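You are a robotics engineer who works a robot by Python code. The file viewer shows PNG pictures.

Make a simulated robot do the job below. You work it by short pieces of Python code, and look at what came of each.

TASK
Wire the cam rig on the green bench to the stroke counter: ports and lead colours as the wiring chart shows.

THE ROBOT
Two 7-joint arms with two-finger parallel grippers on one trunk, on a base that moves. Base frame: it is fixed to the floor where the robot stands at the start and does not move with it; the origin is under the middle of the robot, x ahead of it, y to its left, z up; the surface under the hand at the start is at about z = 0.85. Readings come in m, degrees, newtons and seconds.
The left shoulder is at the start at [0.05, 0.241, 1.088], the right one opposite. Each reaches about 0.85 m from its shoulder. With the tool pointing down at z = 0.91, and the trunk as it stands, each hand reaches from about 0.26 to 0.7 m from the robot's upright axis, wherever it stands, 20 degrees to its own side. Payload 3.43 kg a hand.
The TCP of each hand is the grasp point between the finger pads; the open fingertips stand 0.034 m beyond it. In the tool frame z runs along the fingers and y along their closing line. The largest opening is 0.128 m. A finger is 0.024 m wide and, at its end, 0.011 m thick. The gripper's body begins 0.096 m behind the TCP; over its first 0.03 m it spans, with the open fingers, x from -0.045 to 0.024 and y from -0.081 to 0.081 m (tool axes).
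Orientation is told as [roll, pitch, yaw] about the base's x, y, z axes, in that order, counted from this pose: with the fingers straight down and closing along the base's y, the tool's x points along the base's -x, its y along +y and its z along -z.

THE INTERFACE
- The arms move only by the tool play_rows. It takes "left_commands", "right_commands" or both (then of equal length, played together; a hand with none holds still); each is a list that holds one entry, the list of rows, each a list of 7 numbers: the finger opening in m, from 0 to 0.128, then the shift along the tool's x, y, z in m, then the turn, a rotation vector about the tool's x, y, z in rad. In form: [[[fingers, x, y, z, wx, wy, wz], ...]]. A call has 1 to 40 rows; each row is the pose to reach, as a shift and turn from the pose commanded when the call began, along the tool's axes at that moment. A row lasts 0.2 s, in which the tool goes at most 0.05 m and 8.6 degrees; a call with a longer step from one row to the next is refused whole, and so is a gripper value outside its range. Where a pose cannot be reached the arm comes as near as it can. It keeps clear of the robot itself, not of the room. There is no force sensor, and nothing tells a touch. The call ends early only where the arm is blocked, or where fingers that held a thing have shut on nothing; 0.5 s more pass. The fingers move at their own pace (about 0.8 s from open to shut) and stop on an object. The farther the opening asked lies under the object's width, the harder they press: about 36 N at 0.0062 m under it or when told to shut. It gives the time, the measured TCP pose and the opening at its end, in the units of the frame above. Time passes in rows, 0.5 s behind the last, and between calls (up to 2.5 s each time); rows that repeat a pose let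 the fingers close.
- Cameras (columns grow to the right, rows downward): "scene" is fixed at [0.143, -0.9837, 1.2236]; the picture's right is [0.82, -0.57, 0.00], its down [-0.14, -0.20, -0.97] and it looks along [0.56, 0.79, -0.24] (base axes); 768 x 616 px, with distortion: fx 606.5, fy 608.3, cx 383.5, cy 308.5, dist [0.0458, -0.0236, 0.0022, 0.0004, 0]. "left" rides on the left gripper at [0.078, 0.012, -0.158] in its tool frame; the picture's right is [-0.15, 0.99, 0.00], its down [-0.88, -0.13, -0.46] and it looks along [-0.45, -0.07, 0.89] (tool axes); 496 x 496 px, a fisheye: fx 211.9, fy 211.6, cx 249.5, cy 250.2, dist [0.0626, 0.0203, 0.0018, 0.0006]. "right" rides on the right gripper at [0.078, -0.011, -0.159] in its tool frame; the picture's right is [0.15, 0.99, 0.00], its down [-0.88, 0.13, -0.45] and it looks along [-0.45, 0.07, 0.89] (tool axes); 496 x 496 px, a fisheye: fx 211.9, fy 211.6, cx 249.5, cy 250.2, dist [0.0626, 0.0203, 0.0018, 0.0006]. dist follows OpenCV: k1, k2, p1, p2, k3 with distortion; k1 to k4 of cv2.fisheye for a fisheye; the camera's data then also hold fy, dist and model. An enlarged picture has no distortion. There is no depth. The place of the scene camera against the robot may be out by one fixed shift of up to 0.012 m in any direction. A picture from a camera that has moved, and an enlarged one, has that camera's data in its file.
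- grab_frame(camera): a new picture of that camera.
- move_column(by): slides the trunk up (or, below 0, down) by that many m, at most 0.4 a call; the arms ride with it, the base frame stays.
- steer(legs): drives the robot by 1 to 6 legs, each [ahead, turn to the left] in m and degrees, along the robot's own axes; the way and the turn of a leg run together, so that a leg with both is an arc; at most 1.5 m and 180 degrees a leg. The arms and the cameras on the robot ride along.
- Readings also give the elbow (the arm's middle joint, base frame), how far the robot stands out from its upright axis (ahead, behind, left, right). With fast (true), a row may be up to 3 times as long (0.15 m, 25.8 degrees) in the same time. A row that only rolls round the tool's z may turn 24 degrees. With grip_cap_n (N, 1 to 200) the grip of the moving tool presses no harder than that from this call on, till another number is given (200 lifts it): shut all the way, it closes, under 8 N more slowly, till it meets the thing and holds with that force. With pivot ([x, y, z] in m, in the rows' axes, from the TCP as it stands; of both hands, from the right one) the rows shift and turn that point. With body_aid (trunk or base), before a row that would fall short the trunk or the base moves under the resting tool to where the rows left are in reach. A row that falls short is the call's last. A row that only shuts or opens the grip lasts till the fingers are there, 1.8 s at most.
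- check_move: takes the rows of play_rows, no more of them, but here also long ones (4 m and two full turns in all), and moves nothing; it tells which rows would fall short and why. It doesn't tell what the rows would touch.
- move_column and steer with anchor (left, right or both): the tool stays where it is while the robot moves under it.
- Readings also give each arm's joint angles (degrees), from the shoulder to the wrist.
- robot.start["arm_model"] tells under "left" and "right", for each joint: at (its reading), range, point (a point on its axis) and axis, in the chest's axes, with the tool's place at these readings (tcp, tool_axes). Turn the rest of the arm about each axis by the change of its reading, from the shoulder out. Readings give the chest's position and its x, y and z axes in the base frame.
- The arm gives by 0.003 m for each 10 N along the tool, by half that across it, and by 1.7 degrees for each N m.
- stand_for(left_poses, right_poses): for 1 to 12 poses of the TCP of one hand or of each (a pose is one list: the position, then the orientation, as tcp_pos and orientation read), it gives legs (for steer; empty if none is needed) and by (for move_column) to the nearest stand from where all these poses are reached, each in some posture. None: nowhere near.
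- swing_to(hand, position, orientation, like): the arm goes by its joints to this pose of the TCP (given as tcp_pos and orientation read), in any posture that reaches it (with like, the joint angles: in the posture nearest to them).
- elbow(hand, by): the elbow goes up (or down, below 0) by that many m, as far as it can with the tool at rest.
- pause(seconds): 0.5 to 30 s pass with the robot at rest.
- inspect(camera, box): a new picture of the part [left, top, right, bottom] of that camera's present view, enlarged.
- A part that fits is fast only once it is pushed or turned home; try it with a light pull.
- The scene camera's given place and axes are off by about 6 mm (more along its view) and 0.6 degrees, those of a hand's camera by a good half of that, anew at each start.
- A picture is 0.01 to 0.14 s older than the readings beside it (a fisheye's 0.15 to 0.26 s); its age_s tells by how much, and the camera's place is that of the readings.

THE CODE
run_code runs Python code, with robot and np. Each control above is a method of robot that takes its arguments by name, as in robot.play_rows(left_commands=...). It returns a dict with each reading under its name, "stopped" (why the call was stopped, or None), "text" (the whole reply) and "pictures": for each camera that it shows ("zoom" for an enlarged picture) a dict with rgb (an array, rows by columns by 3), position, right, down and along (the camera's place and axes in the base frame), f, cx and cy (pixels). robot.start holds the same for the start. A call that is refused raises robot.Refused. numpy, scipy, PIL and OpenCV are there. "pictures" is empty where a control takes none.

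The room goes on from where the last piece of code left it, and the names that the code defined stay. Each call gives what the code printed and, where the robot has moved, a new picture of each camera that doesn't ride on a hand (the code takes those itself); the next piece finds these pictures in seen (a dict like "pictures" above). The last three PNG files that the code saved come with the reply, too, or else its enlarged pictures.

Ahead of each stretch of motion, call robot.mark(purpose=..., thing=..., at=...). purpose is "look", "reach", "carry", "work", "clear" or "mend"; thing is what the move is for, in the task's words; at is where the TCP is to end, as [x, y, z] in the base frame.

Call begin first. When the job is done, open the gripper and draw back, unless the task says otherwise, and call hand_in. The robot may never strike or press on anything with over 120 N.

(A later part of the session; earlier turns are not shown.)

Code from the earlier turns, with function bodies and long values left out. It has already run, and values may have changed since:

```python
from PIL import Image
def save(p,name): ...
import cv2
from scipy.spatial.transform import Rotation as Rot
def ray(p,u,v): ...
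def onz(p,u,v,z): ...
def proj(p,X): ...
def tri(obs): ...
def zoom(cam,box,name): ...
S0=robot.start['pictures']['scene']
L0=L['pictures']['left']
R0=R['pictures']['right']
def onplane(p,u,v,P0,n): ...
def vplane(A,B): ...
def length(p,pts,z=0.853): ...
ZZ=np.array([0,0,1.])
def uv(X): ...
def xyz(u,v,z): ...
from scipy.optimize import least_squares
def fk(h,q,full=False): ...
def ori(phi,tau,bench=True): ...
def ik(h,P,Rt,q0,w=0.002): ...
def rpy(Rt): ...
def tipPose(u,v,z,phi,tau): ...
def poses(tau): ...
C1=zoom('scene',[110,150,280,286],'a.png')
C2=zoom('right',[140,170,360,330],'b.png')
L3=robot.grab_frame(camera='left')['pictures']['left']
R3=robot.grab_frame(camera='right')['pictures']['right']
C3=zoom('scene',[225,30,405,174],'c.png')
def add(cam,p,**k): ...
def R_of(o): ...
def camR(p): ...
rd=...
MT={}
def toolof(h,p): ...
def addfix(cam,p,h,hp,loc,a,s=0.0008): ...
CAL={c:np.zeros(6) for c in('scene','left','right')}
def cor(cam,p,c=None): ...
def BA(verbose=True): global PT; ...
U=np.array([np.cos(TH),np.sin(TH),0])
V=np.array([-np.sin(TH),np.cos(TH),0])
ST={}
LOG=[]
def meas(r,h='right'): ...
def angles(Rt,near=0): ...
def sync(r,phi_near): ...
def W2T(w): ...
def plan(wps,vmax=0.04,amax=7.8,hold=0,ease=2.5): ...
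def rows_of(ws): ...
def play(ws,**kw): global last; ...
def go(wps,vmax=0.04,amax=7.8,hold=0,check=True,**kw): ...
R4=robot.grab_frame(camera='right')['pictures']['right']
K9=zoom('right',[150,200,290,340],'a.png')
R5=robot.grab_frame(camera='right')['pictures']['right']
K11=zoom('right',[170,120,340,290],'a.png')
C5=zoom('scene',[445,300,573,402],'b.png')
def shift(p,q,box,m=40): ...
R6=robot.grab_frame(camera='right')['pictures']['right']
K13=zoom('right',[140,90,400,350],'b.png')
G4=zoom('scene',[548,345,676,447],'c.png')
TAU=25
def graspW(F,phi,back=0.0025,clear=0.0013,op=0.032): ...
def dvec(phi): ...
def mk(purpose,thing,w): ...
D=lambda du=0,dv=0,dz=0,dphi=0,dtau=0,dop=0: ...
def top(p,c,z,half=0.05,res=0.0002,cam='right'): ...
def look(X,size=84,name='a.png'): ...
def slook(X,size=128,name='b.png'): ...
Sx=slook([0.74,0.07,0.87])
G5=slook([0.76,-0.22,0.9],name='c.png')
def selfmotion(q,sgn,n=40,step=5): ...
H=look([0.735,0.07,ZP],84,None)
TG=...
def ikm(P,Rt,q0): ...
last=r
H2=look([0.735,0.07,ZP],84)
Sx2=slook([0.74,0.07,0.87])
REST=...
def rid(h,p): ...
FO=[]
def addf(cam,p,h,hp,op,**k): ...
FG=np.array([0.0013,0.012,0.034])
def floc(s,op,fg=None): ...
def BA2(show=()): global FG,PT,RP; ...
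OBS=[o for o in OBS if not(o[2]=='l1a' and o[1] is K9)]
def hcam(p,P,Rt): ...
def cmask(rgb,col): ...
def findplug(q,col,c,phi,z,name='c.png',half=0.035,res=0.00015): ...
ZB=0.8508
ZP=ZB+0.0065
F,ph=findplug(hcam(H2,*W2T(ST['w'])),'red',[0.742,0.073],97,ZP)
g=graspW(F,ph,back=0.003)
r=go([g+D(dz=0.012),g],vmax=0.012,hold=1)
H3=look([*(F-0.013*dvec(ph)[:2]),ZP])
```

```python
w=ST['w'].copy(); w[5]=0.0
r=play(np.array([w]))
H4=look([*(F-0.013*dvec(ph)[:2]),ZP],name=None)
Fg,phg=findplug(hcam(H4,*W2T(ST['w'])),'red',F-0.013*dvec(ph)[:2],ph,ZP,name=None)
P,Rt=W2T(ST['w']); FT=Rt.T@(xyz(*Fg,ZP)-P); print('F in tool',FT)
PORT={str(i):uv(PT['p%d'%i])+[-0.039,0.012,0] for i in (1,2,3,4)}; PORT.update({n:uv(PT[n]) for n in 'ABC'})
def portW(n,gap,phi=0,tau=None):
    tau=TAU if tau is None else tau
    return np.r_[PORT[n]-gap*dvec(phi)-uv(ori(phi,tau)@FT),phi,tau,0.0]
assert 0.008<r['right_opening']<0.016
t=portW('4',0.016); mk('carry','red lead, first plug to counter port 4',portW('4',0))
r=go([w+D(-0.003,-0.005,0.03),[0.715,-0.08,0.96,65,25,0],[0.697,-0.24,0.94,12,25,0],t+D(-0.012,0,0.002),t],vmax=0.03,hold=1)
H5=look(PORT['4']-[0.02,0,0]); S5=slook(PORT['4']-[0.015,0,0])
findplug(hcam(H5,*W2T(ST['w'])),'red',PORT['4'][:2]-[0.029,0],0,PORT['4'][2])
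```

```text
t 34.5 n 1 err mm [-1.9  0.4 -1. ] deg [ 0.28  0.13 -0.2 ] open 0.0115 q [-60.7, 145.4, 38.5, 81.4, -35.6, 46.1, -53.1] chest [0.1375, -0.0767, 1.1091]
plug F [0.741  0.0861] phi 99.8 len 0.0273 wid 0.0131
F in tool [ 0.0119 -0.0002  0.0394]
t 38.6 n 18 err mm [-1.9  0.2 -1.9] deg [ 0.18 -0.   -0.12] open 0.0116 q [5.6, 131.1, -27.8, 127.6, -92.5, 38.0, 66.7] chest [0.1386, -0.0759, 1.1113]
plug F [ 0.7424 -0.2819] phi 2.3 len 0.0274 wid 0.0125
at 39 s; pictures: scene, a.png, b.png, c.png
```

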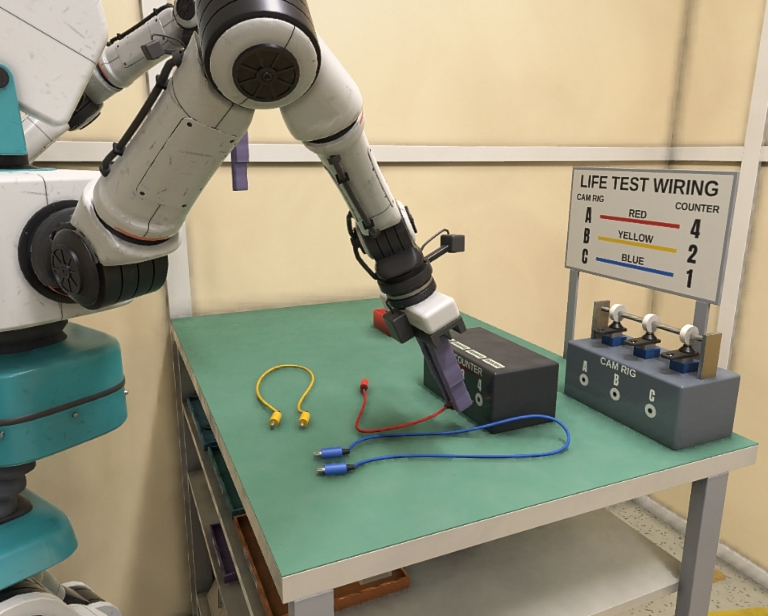

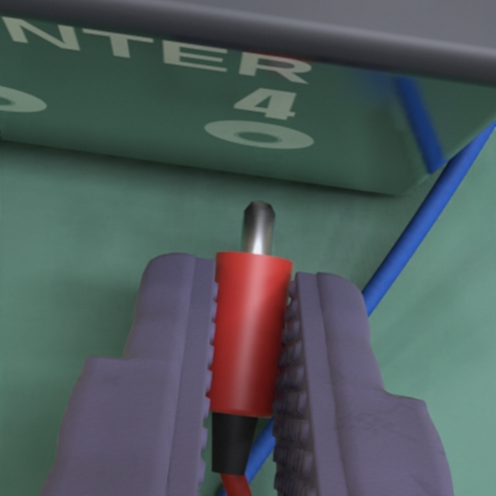

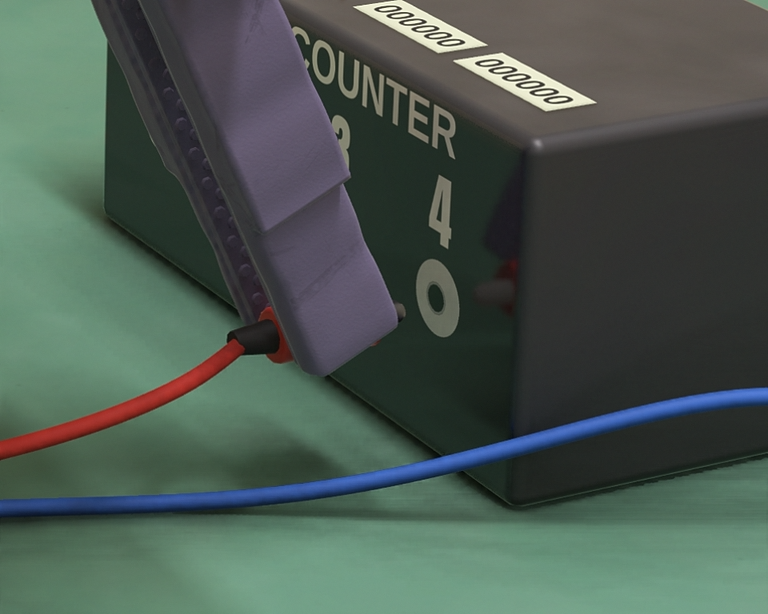

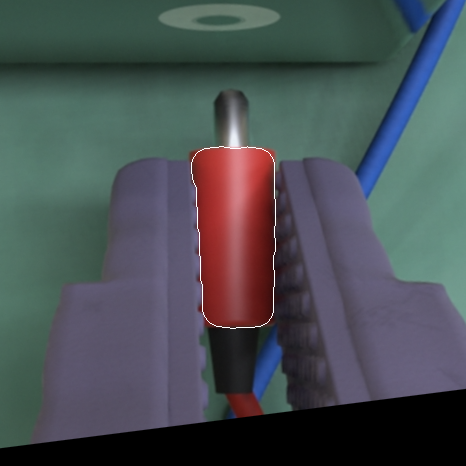

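```python
def ring(p,guess,rad):
    x0,y0=int(guess[0]-rad),int(guess[1]-rad); x0=max(x0,0);y0=max(y0,0)
    a=cv2.GaussianBlur(p['rgb'][y0:y0+2*rad,x0:x0+2*rad,0],(0,0),0.7); a=cv2.resize(a,None,fx=4,fy=4,interpolation=cv2.INTER_CUBIC); best=[]
    for th in range(40,220,4):
        cs,_=cv2.findContours((a>th).astype('uint8'),cv2.RETR_EXTERNAL,cv2.CHAIN_APPROX_NONE)
        for c in cs:
            if len(c)<300: continue
            (cx,cy),(w_,h_),an=cv2.fitEllipse(c); C=np.array([(cx+.5)/4-.5+x0,(cy+.5)/4-.5+y0])
            t=np.radians(an); d=c[:,0]-[cx,cy]; rr=np.hypot((d@[np.cos(t),np.sin(t)])/(w_/2),(d@[-np.sin(t),np.cos(t)])/(h_/2))
            if np.linalg.norm(C-guess)<rad*0.5 and rr.std()<0.035: best.append(C)
    return np.median(best,0) if best else None
def crop(p,c,rad,k,marks=(),name='a.png'):
    x0,y0=int(c[0]-rad),int(c[1]-rad); im=cv2.resize(np.clip(p['rgb'][y0:y0+2*rad,x0:x0+2*rad]*1.5,0,255).astype('uint8'),None,fx=k,fy=k,interpolation=cv2.INTER_CUBIC)
    for m in marks:
        for a in np.atleast_2d(m): cv2.circle(im,(int((a[0]-x0+.5)*k),int((a[1]-y0+.5)*k)),1,(0,255,255),-1)
    Image.fromarray(im).save(name)
def circ(c,rad): a=np.linspace(0,2*np.pi,24,endpoint=False); return c+rad*(np.cos(a)[:,None]*V+np.sin(a)[:,None]*ZZ)
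hq=hcam(H5,*W2T(ST['w'])); sq=cor('scene',S5)
a=ring(H5,(259,135),80); b=ring(S5,(437,298),60); print(a,b)
X,e=tri([(hq,*a),(sq,*b)]); print('port',uv(X),e)
for nm,a_,b_ in [('tip',(260,201),(401,311)),('tail',(229,473),(233,343))]:
    Y,e=tri([(hq,*a_),(sq,*b_)]); print(nm,uv(Y),e)
Y=tri([(hq,260,201),(sq,401,311)])[0]; P,Rt=W2T(ST['w']); print('nominal F',uv(P+Rt@FT))
Fw=P+Rt@FT+xyz(-0.003,-0.002,-0.001)
crop(S5,(340,310),130,4,[proj(sq,circ(Fw+0.007*U,0.0027)),proj(sq,Fw+0.009*U),proj(sq,circ(Fw,0.0065)),proj(sq,circ(Fw-0.0265*U,0.0065)),proj(sq,circ(Fw-0.0365*U,0.0027))])
```

```text
[258.6864 134.1918] [437.245  297.5707]
port [ 0.7613 -0.2795  0.8899] [0.001, 0.001]
tip [ 0.7504 -0.2811  0.889 ] [0.0011, 0.0011]
tail [ 0.7047 -0.282   0.8893] [0.0008, 0.0008]
nominal F [ 0.7425 -0.282   0.8913]
at 39 s; pictures: a.png
```

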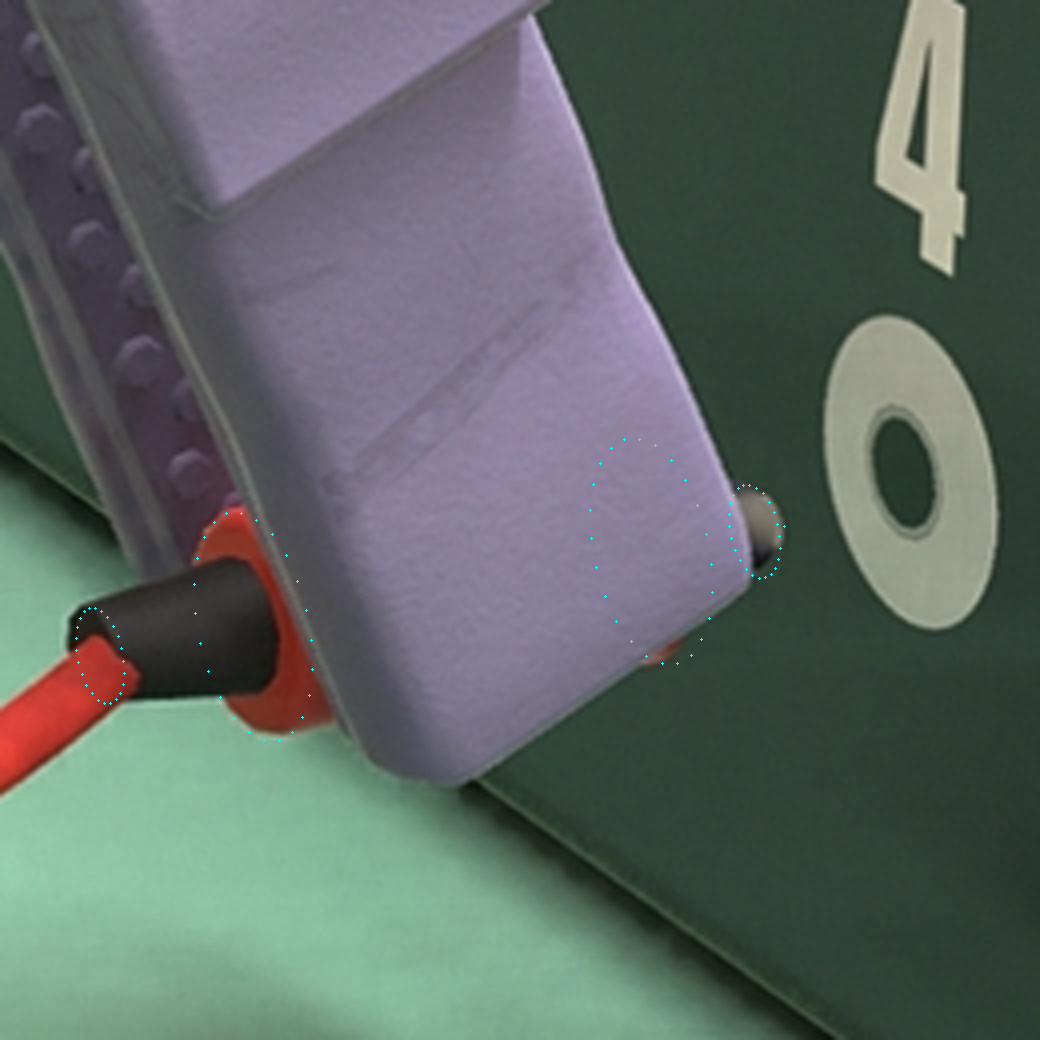

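```python
w=ST['w'].copy(); home=w+D(0.0192,0.0018,0.0009)
mk('work','red plug into counter port 4',home)
r=go([home+D(-0.0105)],vmax=0.005)
H6=look(PORT['4']-[0.02,0,0]); S6=slook(PORT['4']-[0.015,0,0])
def portrel(Hp,n):
    # hole against the plug's front face, from the hand camera, on the plug's level
    P,Rt=W2T(ST['w']); hq=hcam(Hp,P,Rt); Fw=uv(P+Rt@FT); g=proj(hq,xyz(*(Fw+[home[0]-ST['w'][0],0,0])))[0]
    a=ring(Hp,g,80)
    if a is None: print('ring not found',g); return None
    d=uv(onz(hq,*a,Fw[2]))-Fw; print('hole - F mm',(d*1000).round(1)); return d
portrel(H6,'4')
print(shift(S5,S6,(280,250,385,380),50),proj(sq,Fw+xyz(*(ST['w']-w)[:3]))-proj(sq,Fw),proj(sq,Fw+xyz(0.0192,0.0018,0.0009)))
```

```text
t 39.7 n 4 err mm [-0.3 -2.2 -1.9] deg [ 0.18 -0.   -0.02] open 0.0116 q [3.9, 130.0, -25.7, 125.2, -91.1, 39.0, 65.2] chest [0.1385, -0.0761, 1.1113]
ring not found [264.1619 122.2389]
(36.85, -13.22, 0.92) [[ 28.0363 -12.5429]] [[438.7002 297.5241]]
at 40 s; pictures: scene, a.png, b.png
```

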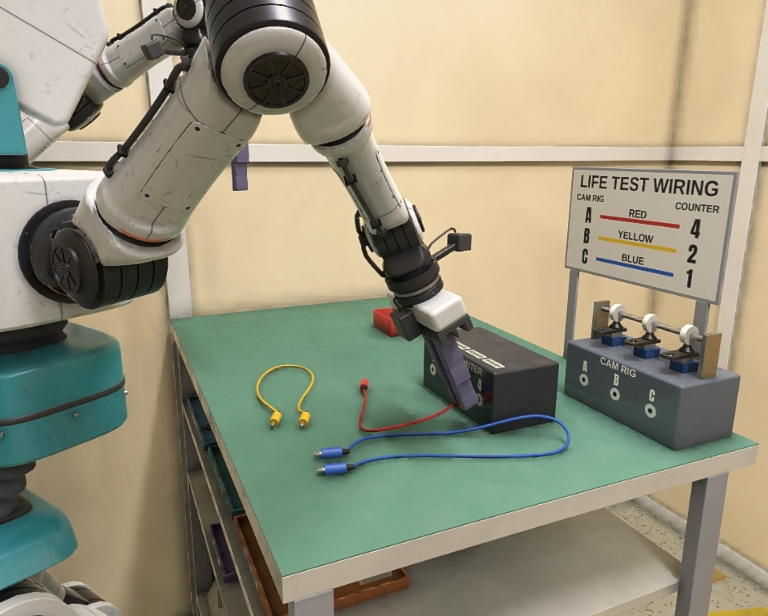

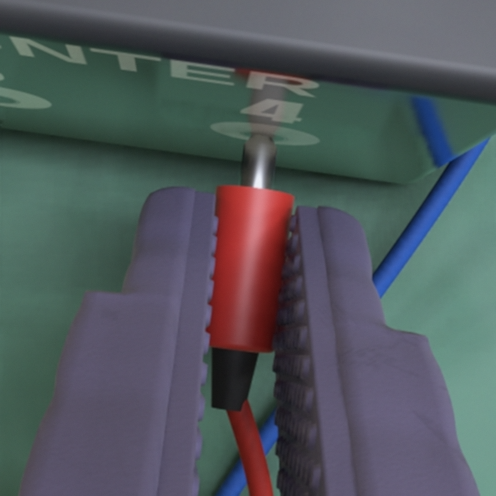

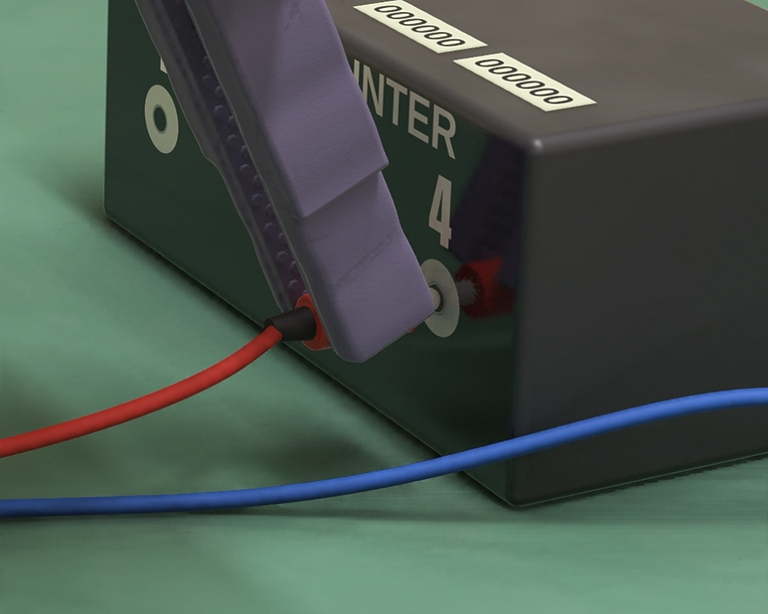

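```python
w=ST['w'].copy(); home=w+D(0.0092,-0.0006,0)
r=go([home+D(0.003)],vmax=0.004,hold=1)
H7=look(PORT['4']-[0.02,0,0]); S7=slook(PORT['4']-[0.015,0,0])
print(shift(S6,S7,(317,237,422,367),50),proj(sq,Fw+xyz(*(home-w)[:3]))-proj(sq,Fw),'counter',shift(S6,S7,(450,50,600,120),10))
```

```text
t 41.0 n 6 err mm [-4.8 -1.8 -1.8] deg [ 0.18  0.5  -0.22] open 0.0115 q [2.4, 128.9, -24.0, 122.9, -89.3, 40.1, 63.0] chest [0.1363, -0.0769, 1.1098]
(28.95, -6.28, 0.95) [[35.3806 -5.4961]] counter (0.01, 0.0, 1.0)
at 41 s; pictures: scene, a.png, b.png
```

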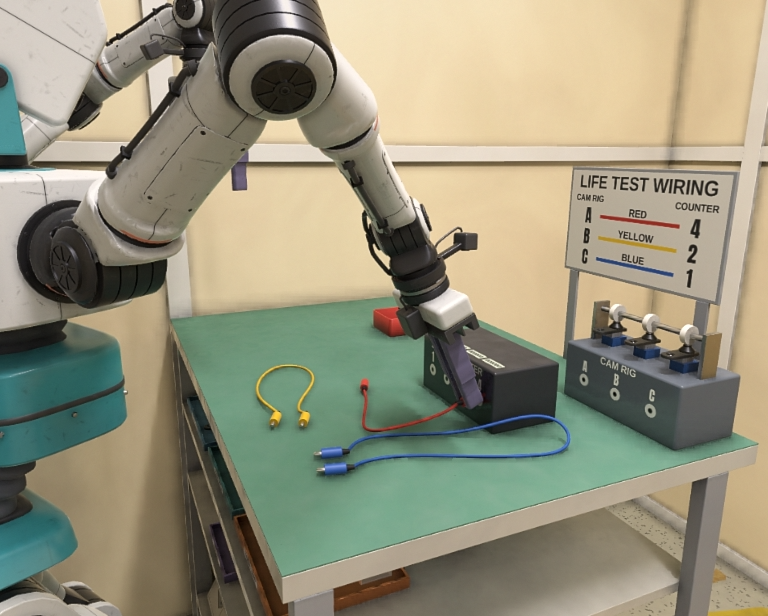

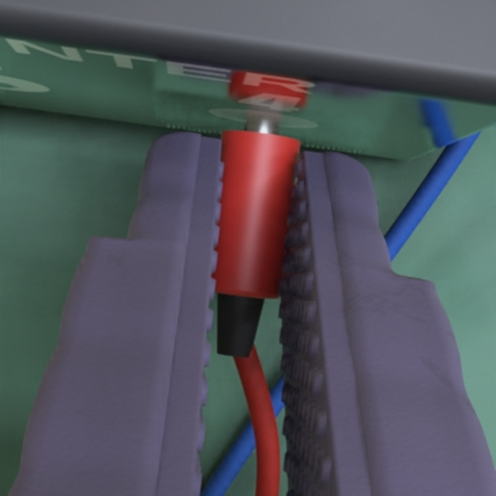

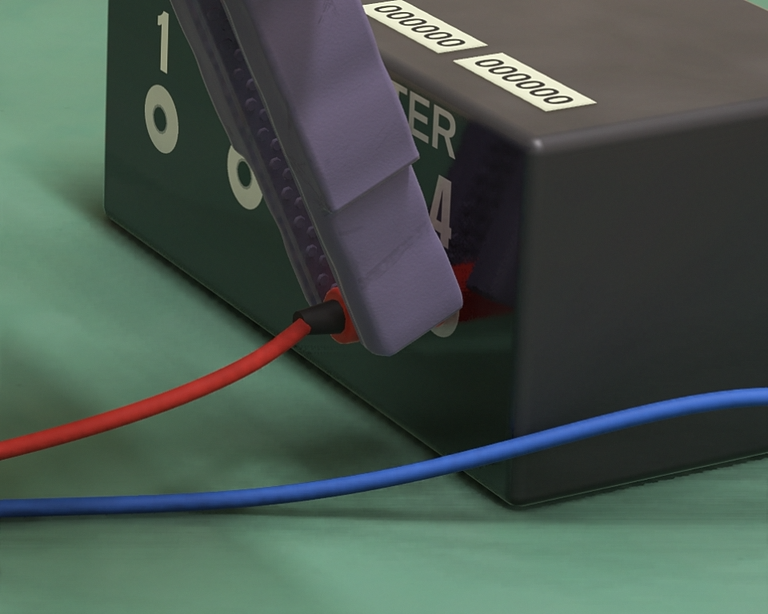

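```python
r=go([home+D(0.006)],vmax=0.003,hold=1)
H8=look(PORT['4']-[0.02,0,0]); S8=slook(PORT['4']-[0.015,0,0])
print('finger',shift(S7,S8,(346,231,451,361),50),'boot',shift(S7,S8,(290,295,350,340),20),'counter',shift(S6,S8,(450,50,600,120),10))
```

```text
t 41.8 n 4 err mm [-7.3 -1.2 -2.4] deg [ 0.   0.6 -0.2] open 0.0115 q [1.9, 128.7, -23.5, 122.4, -89.0, 40.4, 62.7] chest [0.136, -0.0769, 1.1098]
finger (5.09, -1.55, 0.96) boot (5.56, -1.0, 0.98) counter (0.02, 0.0, 1.0)
at 42 s; pictures: scene, a.png, b.png
```

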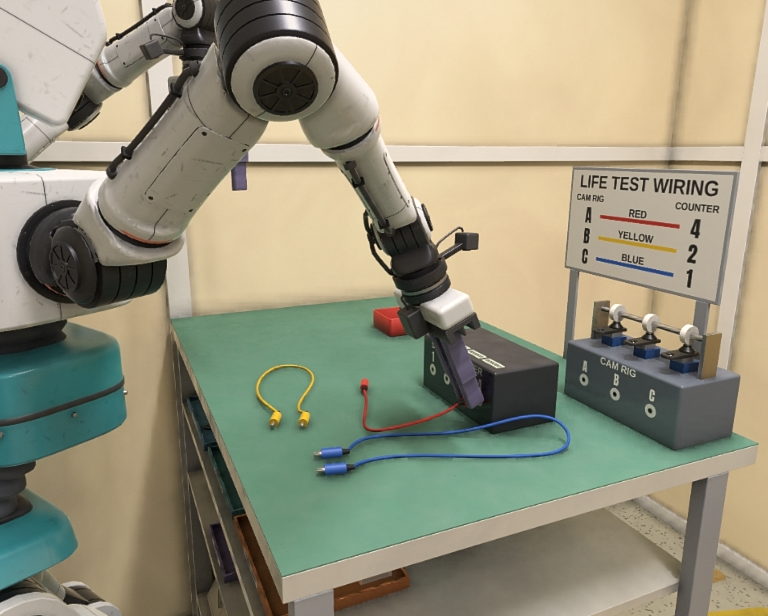

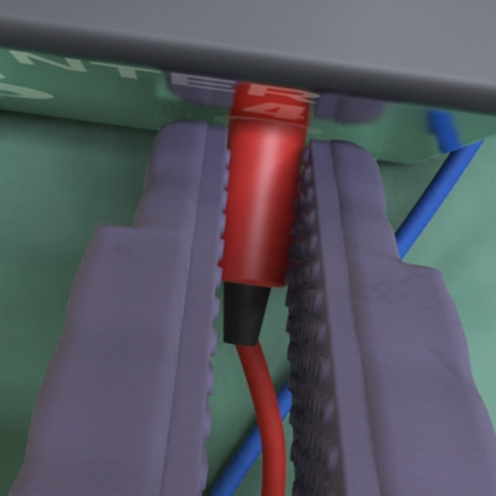

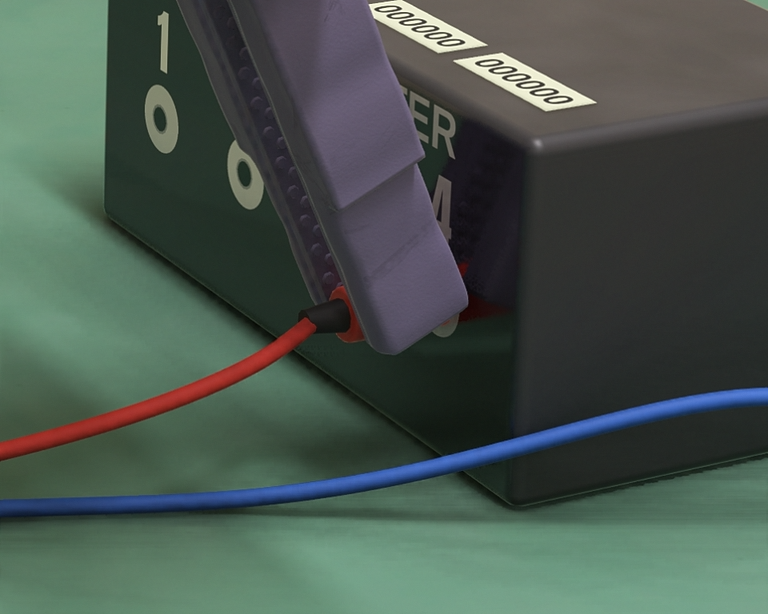

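```python
def crops(ps,c,rad,k,name='a.png',gain=1.3):
    ims=[cv2.resize(np.clip(p['rgb'][max(0,int(cc_[1]-rad)):max(0,int(cc_[1]-rad))+2*rad,int(cc_[0]-rad):int(cc_[0]-rad)+2*rad]*gain,0,255).astype('uint8'),None,fx=k,fy=k,interpolation=cv2.INTER_CUBIC) for p,cc_ in zip(ps,c)]
    Image.fromarray(np.hstack(ims)).save(name)
crops([H7,H8],[(265,125)]*2,70,4)
print(shift(H6,H8,(150,300,330,420),80),shift(H6,H8,(205,330,280,410),80))
```

```text
(12.24, -65.2, 0.97) (12.2, -65.29, 0.96)
at 42 s; pictures: a.png
```

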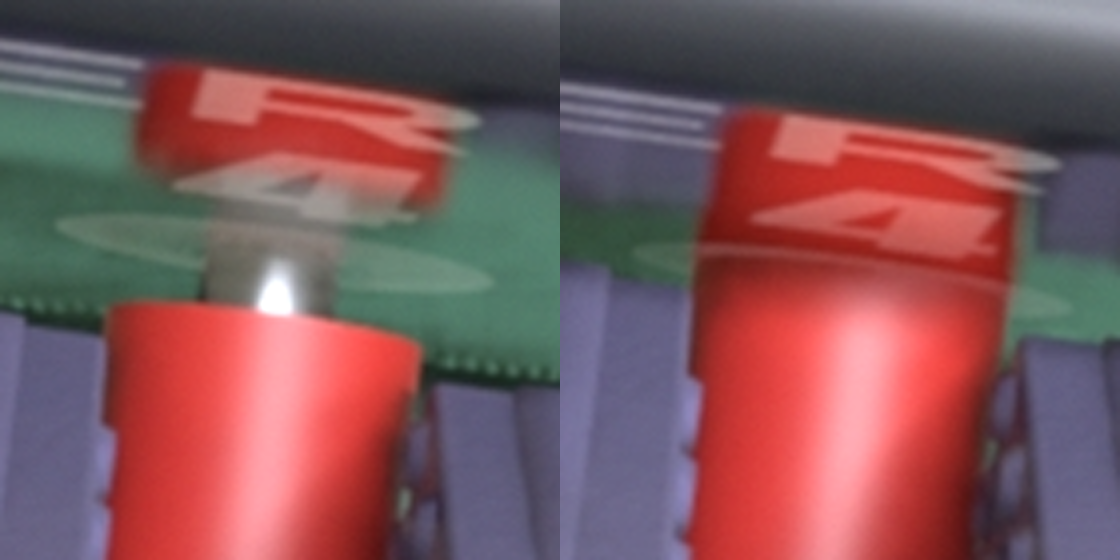

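```python
r=go([home+D(-0.0010)],vmax=0.004,hold=0)
H9=look(PORT['4']-[0.02,0,0]); S9=slook(PORT['4']-[0.015,0,0],name=None)
print('finger',shift(S8,S9,(351,230,456,360),50),'boot',shift(S8,S9,(295,295,355,340),20),'counter',shift(S6,S9,(450,50,600,120),10))
S10=zoom('scene',[320,355,448,457],'b.png'); Hw=robot.grab_frame(camera='right')['pictures']['right']; save(Hw,'c.png')
```

```text
t 42.8 n 4 err mm [-0.6 -1.1 -2.8] deg [-0.  -0.1 -0.2] open 0.0115 q [2.4, 129.1, -24.1, 123.4, -90.6, 39.7, 64.3] chest [0.1363, -0.0761, 1.1105]
finger (-0.5, 0.75, 0.99) boot (-0.15, 1.39, 0.99) counter (0.03, -0.0, 1.0)
b.png (614, 768, 3) 3642.5 381.0 -274.7
at 43 s; pictures: scene, a.png, b.png, c.png
```

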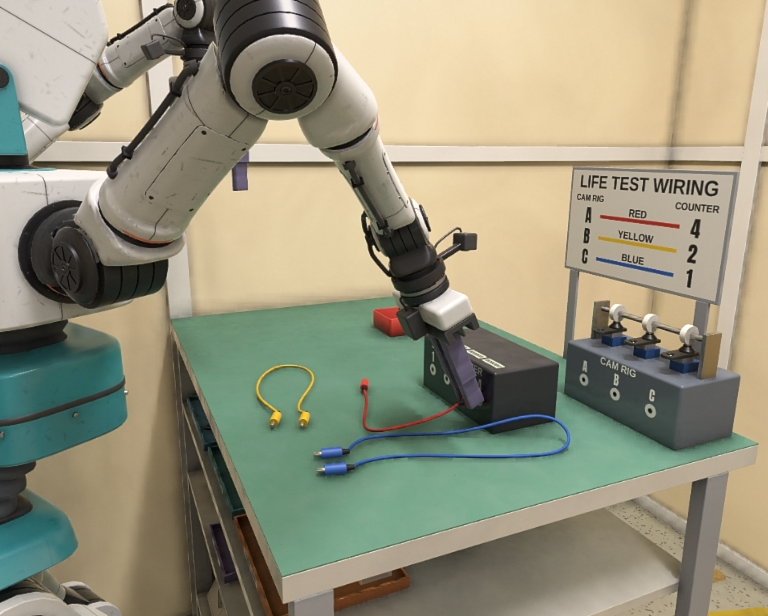

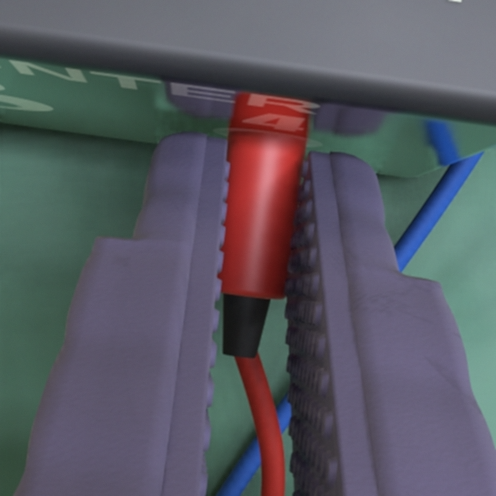

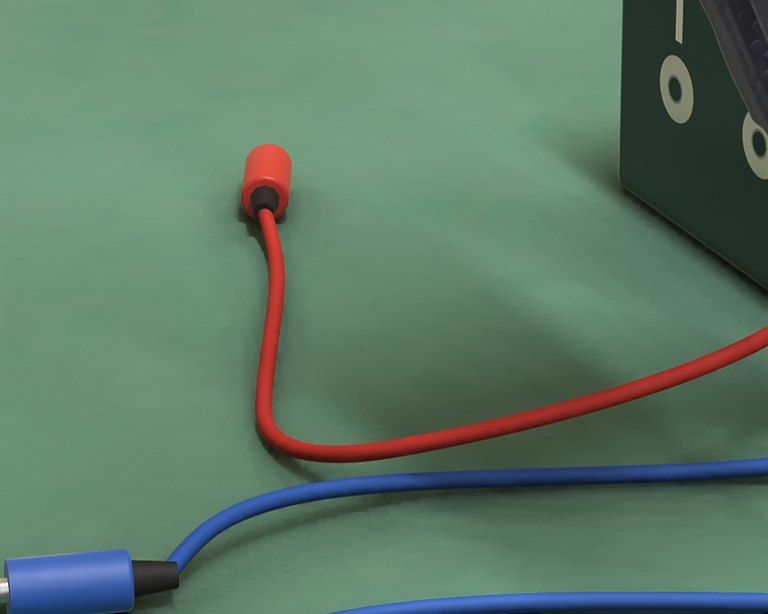

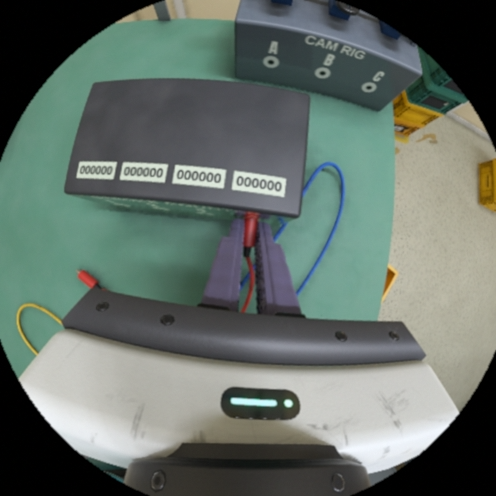

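```python
Hr=zoom('right',[250,10,400,160],'a.png'); Hp=zoom('right',[45,235,129,319],'b.png')
wr=ST['w'].copy(); rr=meas(last)
r=go([home+D(-0.0023)],vmax=0.004)
S9b=slook(PORT['4']-[0.015,0,0],name=None); H9b=look(PORT['4']-[0.02,0,0],name='c.png')
print('finger',shift(S8,S9b,(351,230,456,360),50),'boot',shift(S8,S9b,(295,295,355,340),20),'counter',shift(S6,S9b,(450,50,600,120),10))
print('tail',uv(onz(cor('scene',S10),265,208,ZP)))
```

```text
a.png (496, 496, 3) 231.5 -0.7 496.3
b.png (496, 496, 3) 712.2 939.7 123.3
t 43.5 n 2 err mm [ 2.6 -1.2 -2.4] deg [ 0.09 -0.5  -0.06] open 0.0115 q [2.9, 129.2, -24.7, 123.7, -91.2, 39.2, 64.6] chest [0.1366, -0.076, 1.1105]
finger (-0.59, 1.65, 0.99) boot (-0.1, 2.43, 0.98) counter (0.03, -0.0, 1.0)
tail [ 0.6585 -0.1065  0.8573]
at 44 s; pictures: scene, a.png, b.png, c.png
```

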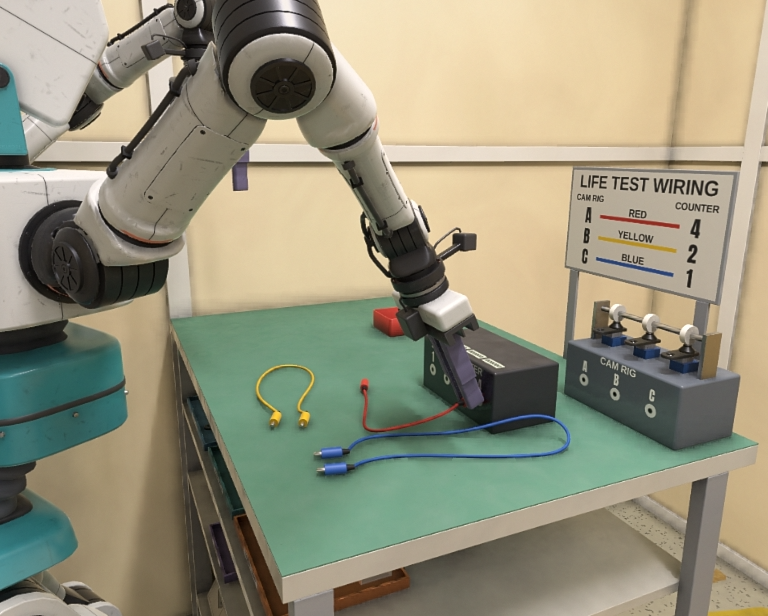

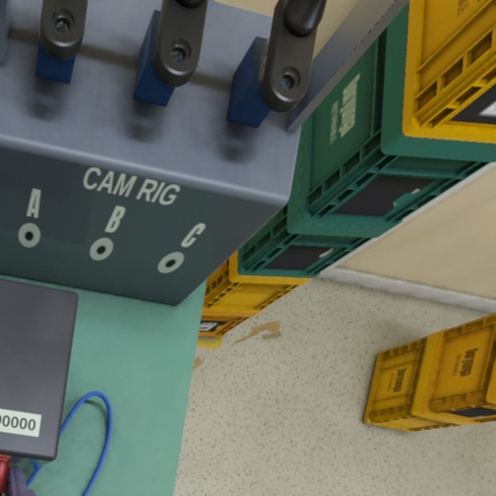

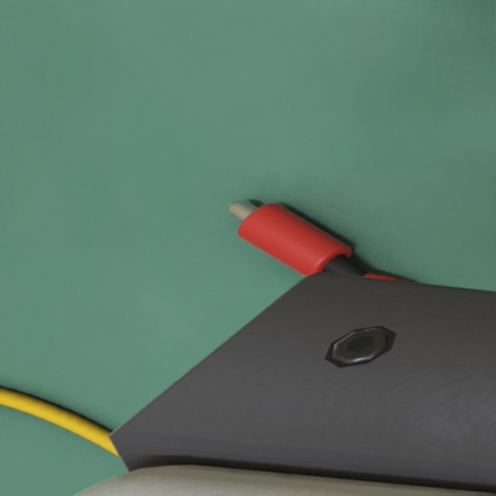

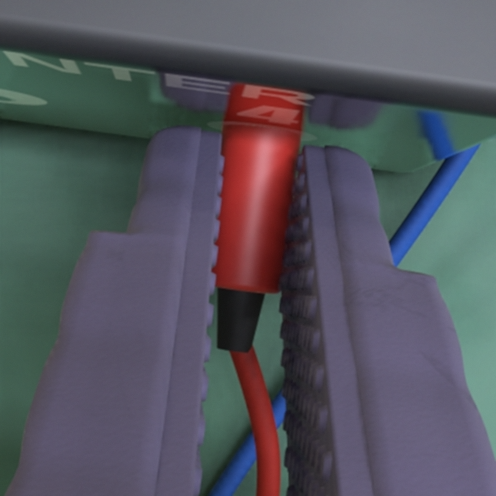

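```python
hq=hcam(Hp,*rr); tip=uv(onz(hq,229,207,ZP)); tail=np.array([0.6585,-0.1065,ZP]); d=tip-tail; ph=np.degrees(np.arctan2(d[1],d[0])); print(tip,ph,np.linalg.norm(d))
hq=hcam(Hr,*rr)
for n,a,b in [('A',(29,236),(217,210)),('B',(101,249),(402,296)),('C',(171,262),(611,393))]: print(n,uv(tri([(hq,*a),(cor('scene',G4),*b)])[0]))
def release(home,thing):
    w=home.copy(); w[5]=0.0; o=w.copy(); o[5]=0.028
    mk('clear',thing,o+D(-0.015,0,0.04))
    ws=np.array([w,o]); keep=ST['w'].copy(); ST['w']=o; up=plan([o+D(-0.008,0,0.022)],vmax=0.02,ease=1.5); ST['w']=keep
    return play(ws)
release(home,'red plug in counter port 4')
w=ST['w'].copy()
F=(tail+0.0365*dvec(ph))[:2]; g=graspW(F,ph,back=0.0035)
mk('reach','red lead, second plug',g)
r=go([w+D(-0.012,0,0.035),[0.685,-0.21,0.985,25,25,0.032],g+D(dz=0.025)],vmax=0.035,hold=1)
H=look([*(F-0.013*dvec(ph)[:2]),ZP]); S=slook(PORT['4']-[0.015,0,0])
print('boot',shift(S8,S,(295,295,345,340),20))
F,ph=findplug(hcam(H,*W2T(ST['w'])),'red',F-0.013*dvec(ph)[:2],ph,ZP)
print(uv(toolof('right',H)[0])-ST['w'][:3])
```

```text
[ 0.6742 -0.0701  0.8573] 66.72233212223834 0.0396108183980894
A [ 0.9464 -0.2809  0.8908]
B [ 0.9471 -0.3426  0.8909]
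C [ 0.9471 -0.4046  0.8914]
t 44.5 n 2 err mm [ 0.2  0.9 -1.5] deg [ 0.36 -0.    0.07] open 0.0273 q [2.7, 128.8, -24.3, 123.1, -90.1, 39.6, 63.5] chest [0.1361, -0.0758, 1.1105]
t 47.4 n 13 err mm [-1.   0.9 -1.2] deg [0.13 0.04 0.12] open 0.0306 q [-18.5, 117.1, 8.8, 125.8, -75.9, 41.0, 2.8] chest [0.1361, -0.0758, 1.11]
boot (-0.36, 1.03, 0.85)
plug F [ 0.6713 -0.0766] phi 65.7 len 0.0274 wid 0.0132
[ 0.0005 -0.0005 -0.0023]
at 47 s; pictures: scene, a.png, b.png, c.png
```

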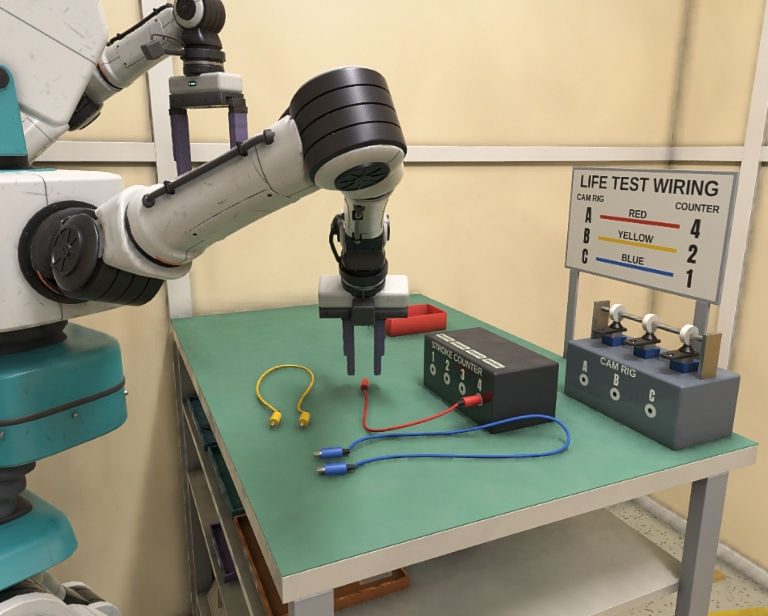

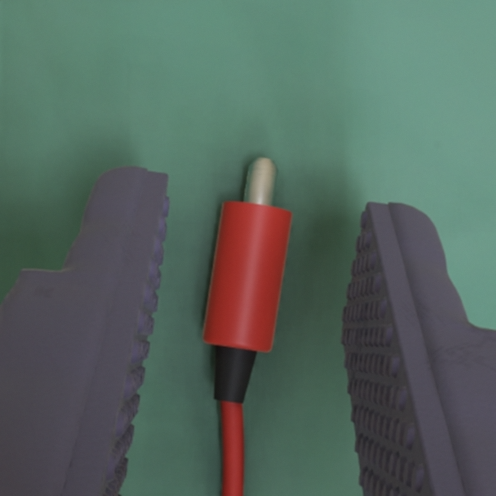

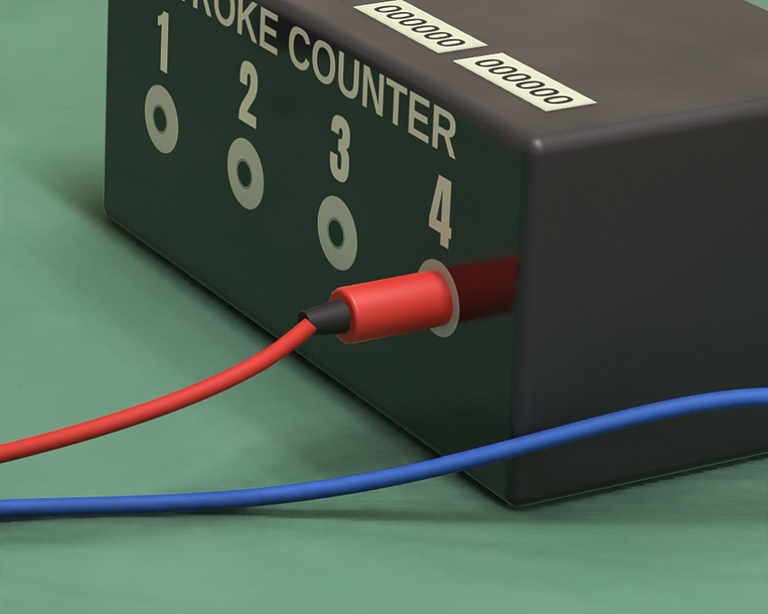

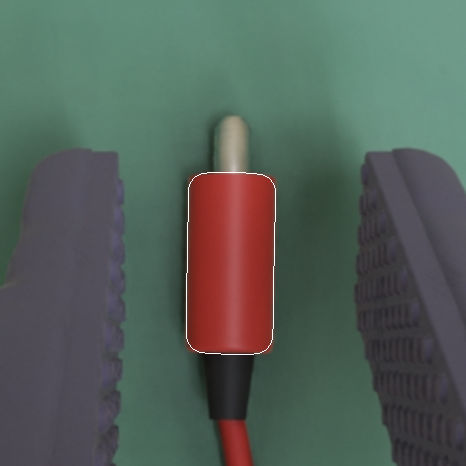

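```python
ST['w'][2]-=0.0014
PORT.update(A=np.array([0.9467,-0.2809,0.891]),B=np.array([0.947,-0.3426,0.891]),C=np.array([0.9473,-0.4044,0.891]))
def pick(col,F,ph):
    global FT,Hg
    g=graspW(F,ph,back=0.0035,op=ST['w'][5]); c=g.copy(); c[5]=0
    ws=np.vstack([plan([g+D(dz=0.012),g],vmax=0.012,hold=1),c])
    k=robot.check_move(right_commands=[rows_of(ws)]); assert 'every row is in reach' in k['text'],k['text']
    r=play(ws); assert not r['stopped']
    cen=F-0.013*dvec(ph)[:2]; Hg=look([*cen,ZP],name='c.png'); P,Rt=W2T(ST['w'])
    Fg,_=findplug(hcam(Hg,P,Rt),col,cen,ph,ZP,name=None); FT=Rt.T@(xyz(*Fg,ZP)-P); print('F in tool',FT)
    assert 0.010<r['right_opening']<0.014 and np.linalg.norm(FT-[0.0125,0,0.0397])<0.003
    return c
F,ph=findplug(hcam(H,*W2T(ST['w'])),'red',F-0.013*dvec(ph)[:2],ph,ZP,name=None)
w=pick('red',F,ph)
t=portW('A',0.017); print(t); mk('carry','red lead, second plug to cam rig port A',portW('A',0))
r=go([w+D(0,-0.004,0.035),[0.69,-0.22,1.02,28,25,0],[0.80,-0.279,1.045,3,25,0],t+D(-0.006,0,0.075),t+D(-0.001,0,0.03),t],vmax=0.025,hold=1)
H5=look(PORT['A']-[0.02,0,0]); S5=slook(PORT['A']-[0.015,0,0])
```

```text
plug F [ 0.6711 -0.0767] phi 65.7 len 0.0272 wid 0.0131
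t 49.2 n 6 err mm [ 0.2 -0.8 -0.4] deg [ 0.18 -0.08  0.09] open 0.0111 q [-21.0, 117.1, 6.6, 126.8, -81.0, 37.3, 6.4] chest [0.1361, -0.0758, 1.11]
plug F [ 0.6708 -0.0765] phi 67.3 len 0.0272 wid 0.0129
F in tool [ 0.0132 -0.0004  0.04  ]
[ 0.9009 -0.2813  0.9217  0.     25.      0.    ]
t 54.2 n 24 err mm [ 0.3  1.6 -1.5] deg [0.27 0.1  0.13] open 0.0107 q [-36.2, 127.8, 5.6, 80.1, -65.1, 42.3, 34.0] chest [0.1379, -0.076, 1.1098]
at 56 s; pictures: scene, c.png, a.png, b.png
```

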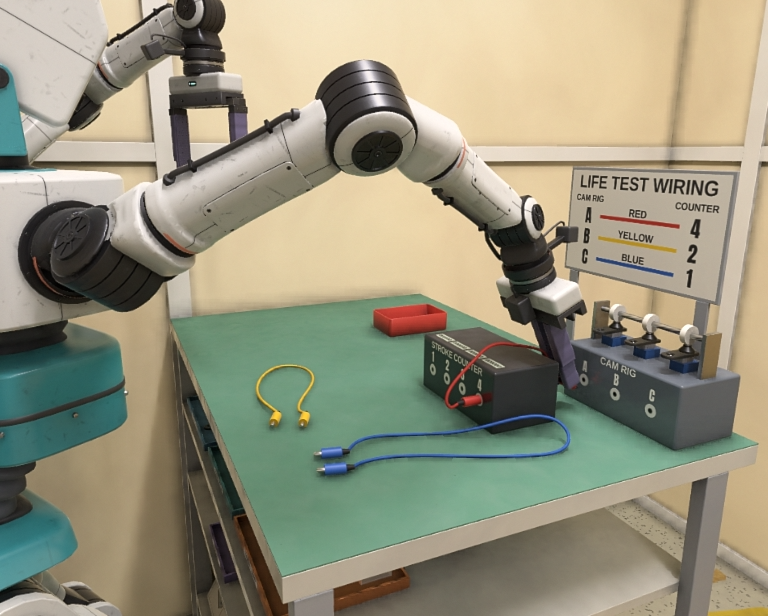

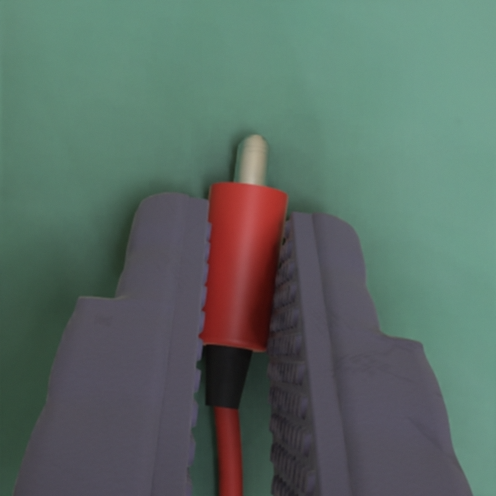

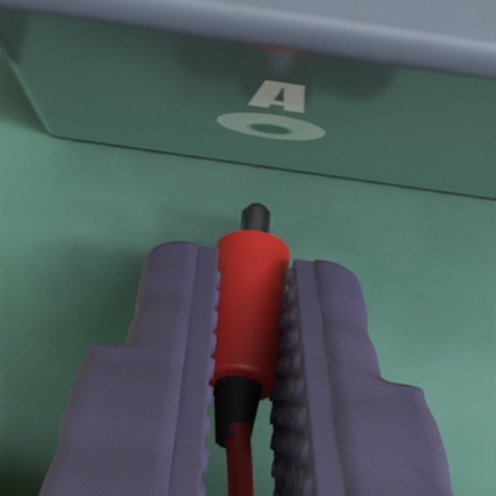

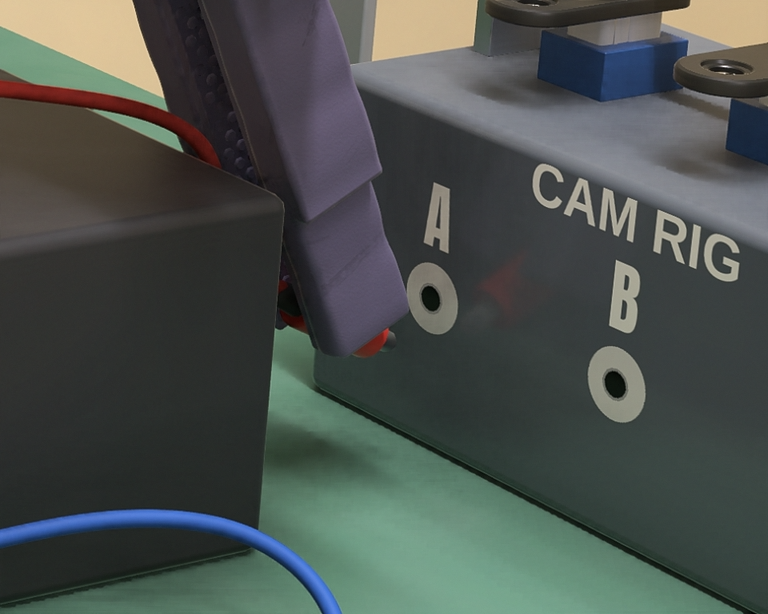

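```python
H6=look(PORT['A']-[0.035,0,0],100); S6=slook(PORT['A']-[0.015,0,0],name=None); S7=zoom('scene',[430,300,610,444],'b.png')
crops([S5,S6],[(350,310)]*2,100,3,'c.png',1.8)
print(shift(S5,S6,(350,325,405,365),20))
hq=hcam(H5,*W2T(ST['w'])); sq=cor('scene',S5)
a=ring(H5,(271,126),80); b=ring(S5,(431,298),60); print(a,b)
for nm,a_,b_ in [('port',(271,126),(431,298)),('tip',(257,206),(394,343)),('F',(253,246),(372,334)),('back',(241,381),(297,306))]:
    Y,e=tri([(hq,*a_),(sq,*b_)]); print(nm,uv(Y),e)
```

```text
b.png (614, 768, 3) 2604.0 -198.7 36.7
(-0.43, 0.13, 0.99)
[270.7073 125.9214] [431.7011 297.8277]
port [ 0.9471 -0.2809  0.8913] [0.0003, 0.0003]
tip [ 0.9355 -0.2811  0.8811] [0.0002, 0.0002]
F [ 0.9281 -0.2811  0.8847] [0.0001, 0.0001]
back [ 0.9044 -0.281   0.8958] [0.0007, 0.0007]
at 59 s; pictures: a.png, b.png, c.png
```

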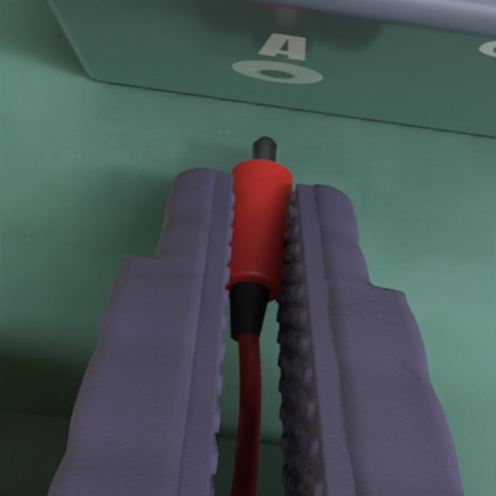

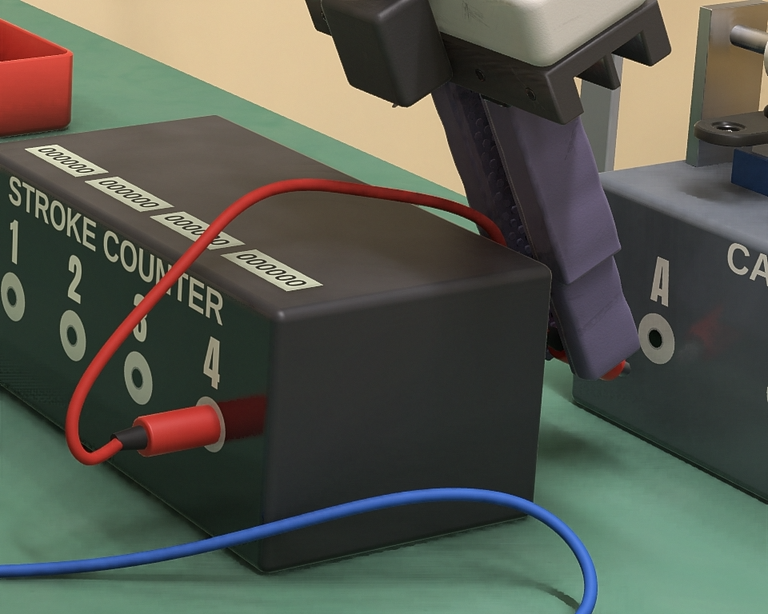

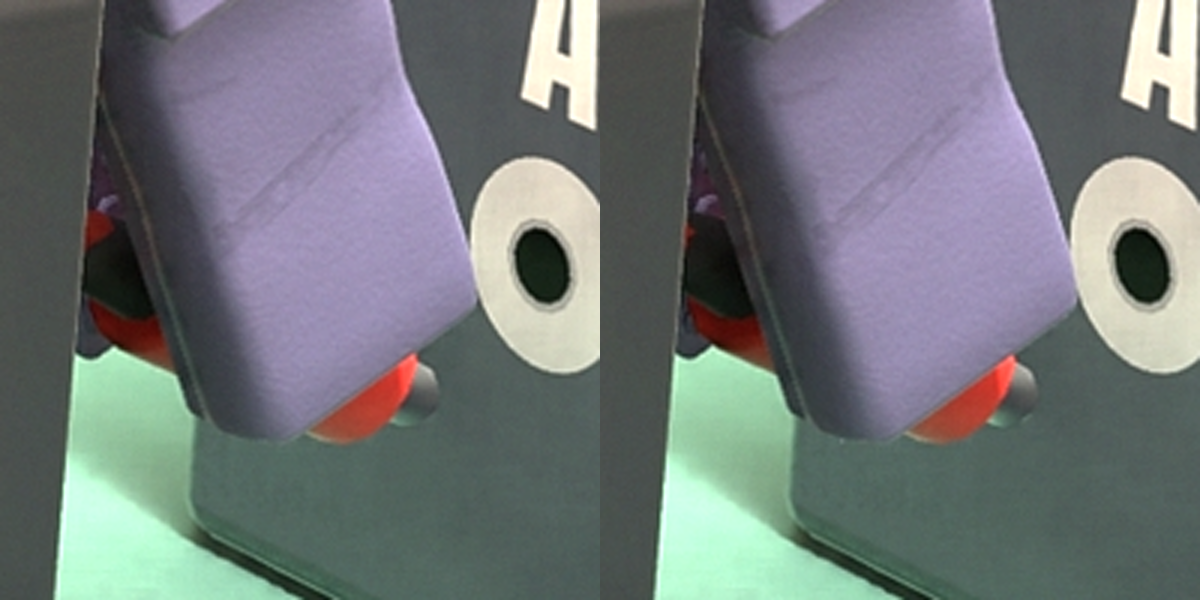

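```python
wA=ST['w'].copy(); mk('work','red plug into cam rig port A',wA+D(0.0176,0,0))
r=go([wA+D(0.006,0.0002,0.0085),wA+D(0.0105,0.0002,0.009)],vmax=0.006)
H7=look(PORT['A']-[0.02,0,0]); S7=slook(PORT['A']-[0.015,0,0],name=None)
crops([S7],[(400,290)],110,4,'b.png',1.8)
Fw=xyz(0.9281,-0.2811,0.8847)
print('finger',shift(S5,S7,(300,200,385,330),70),'nose',shift(S5,S7,(350,325,392,360),70),proj(sq,Fw+xyz(*(ST['w']-wA)[:3]))-proj(sq,Fw))
```

```text
t 60.0 n 5 err mm [-2.2  0.6 -0.5] deg [0.27 0.1  0.23] open 0.0109 q [-37.6, 128.1, 7.6, 76.9, -63.3, 44.1, 31.5] chest [0.138, -0.076, 1.1098]
finger (34.6, -36.29, 0.99) nose (30.81, -34.13, 0.75) [[ 35.2204 -40.155 ]]
at 60 s; pictures: scene, a.png, b.png
```

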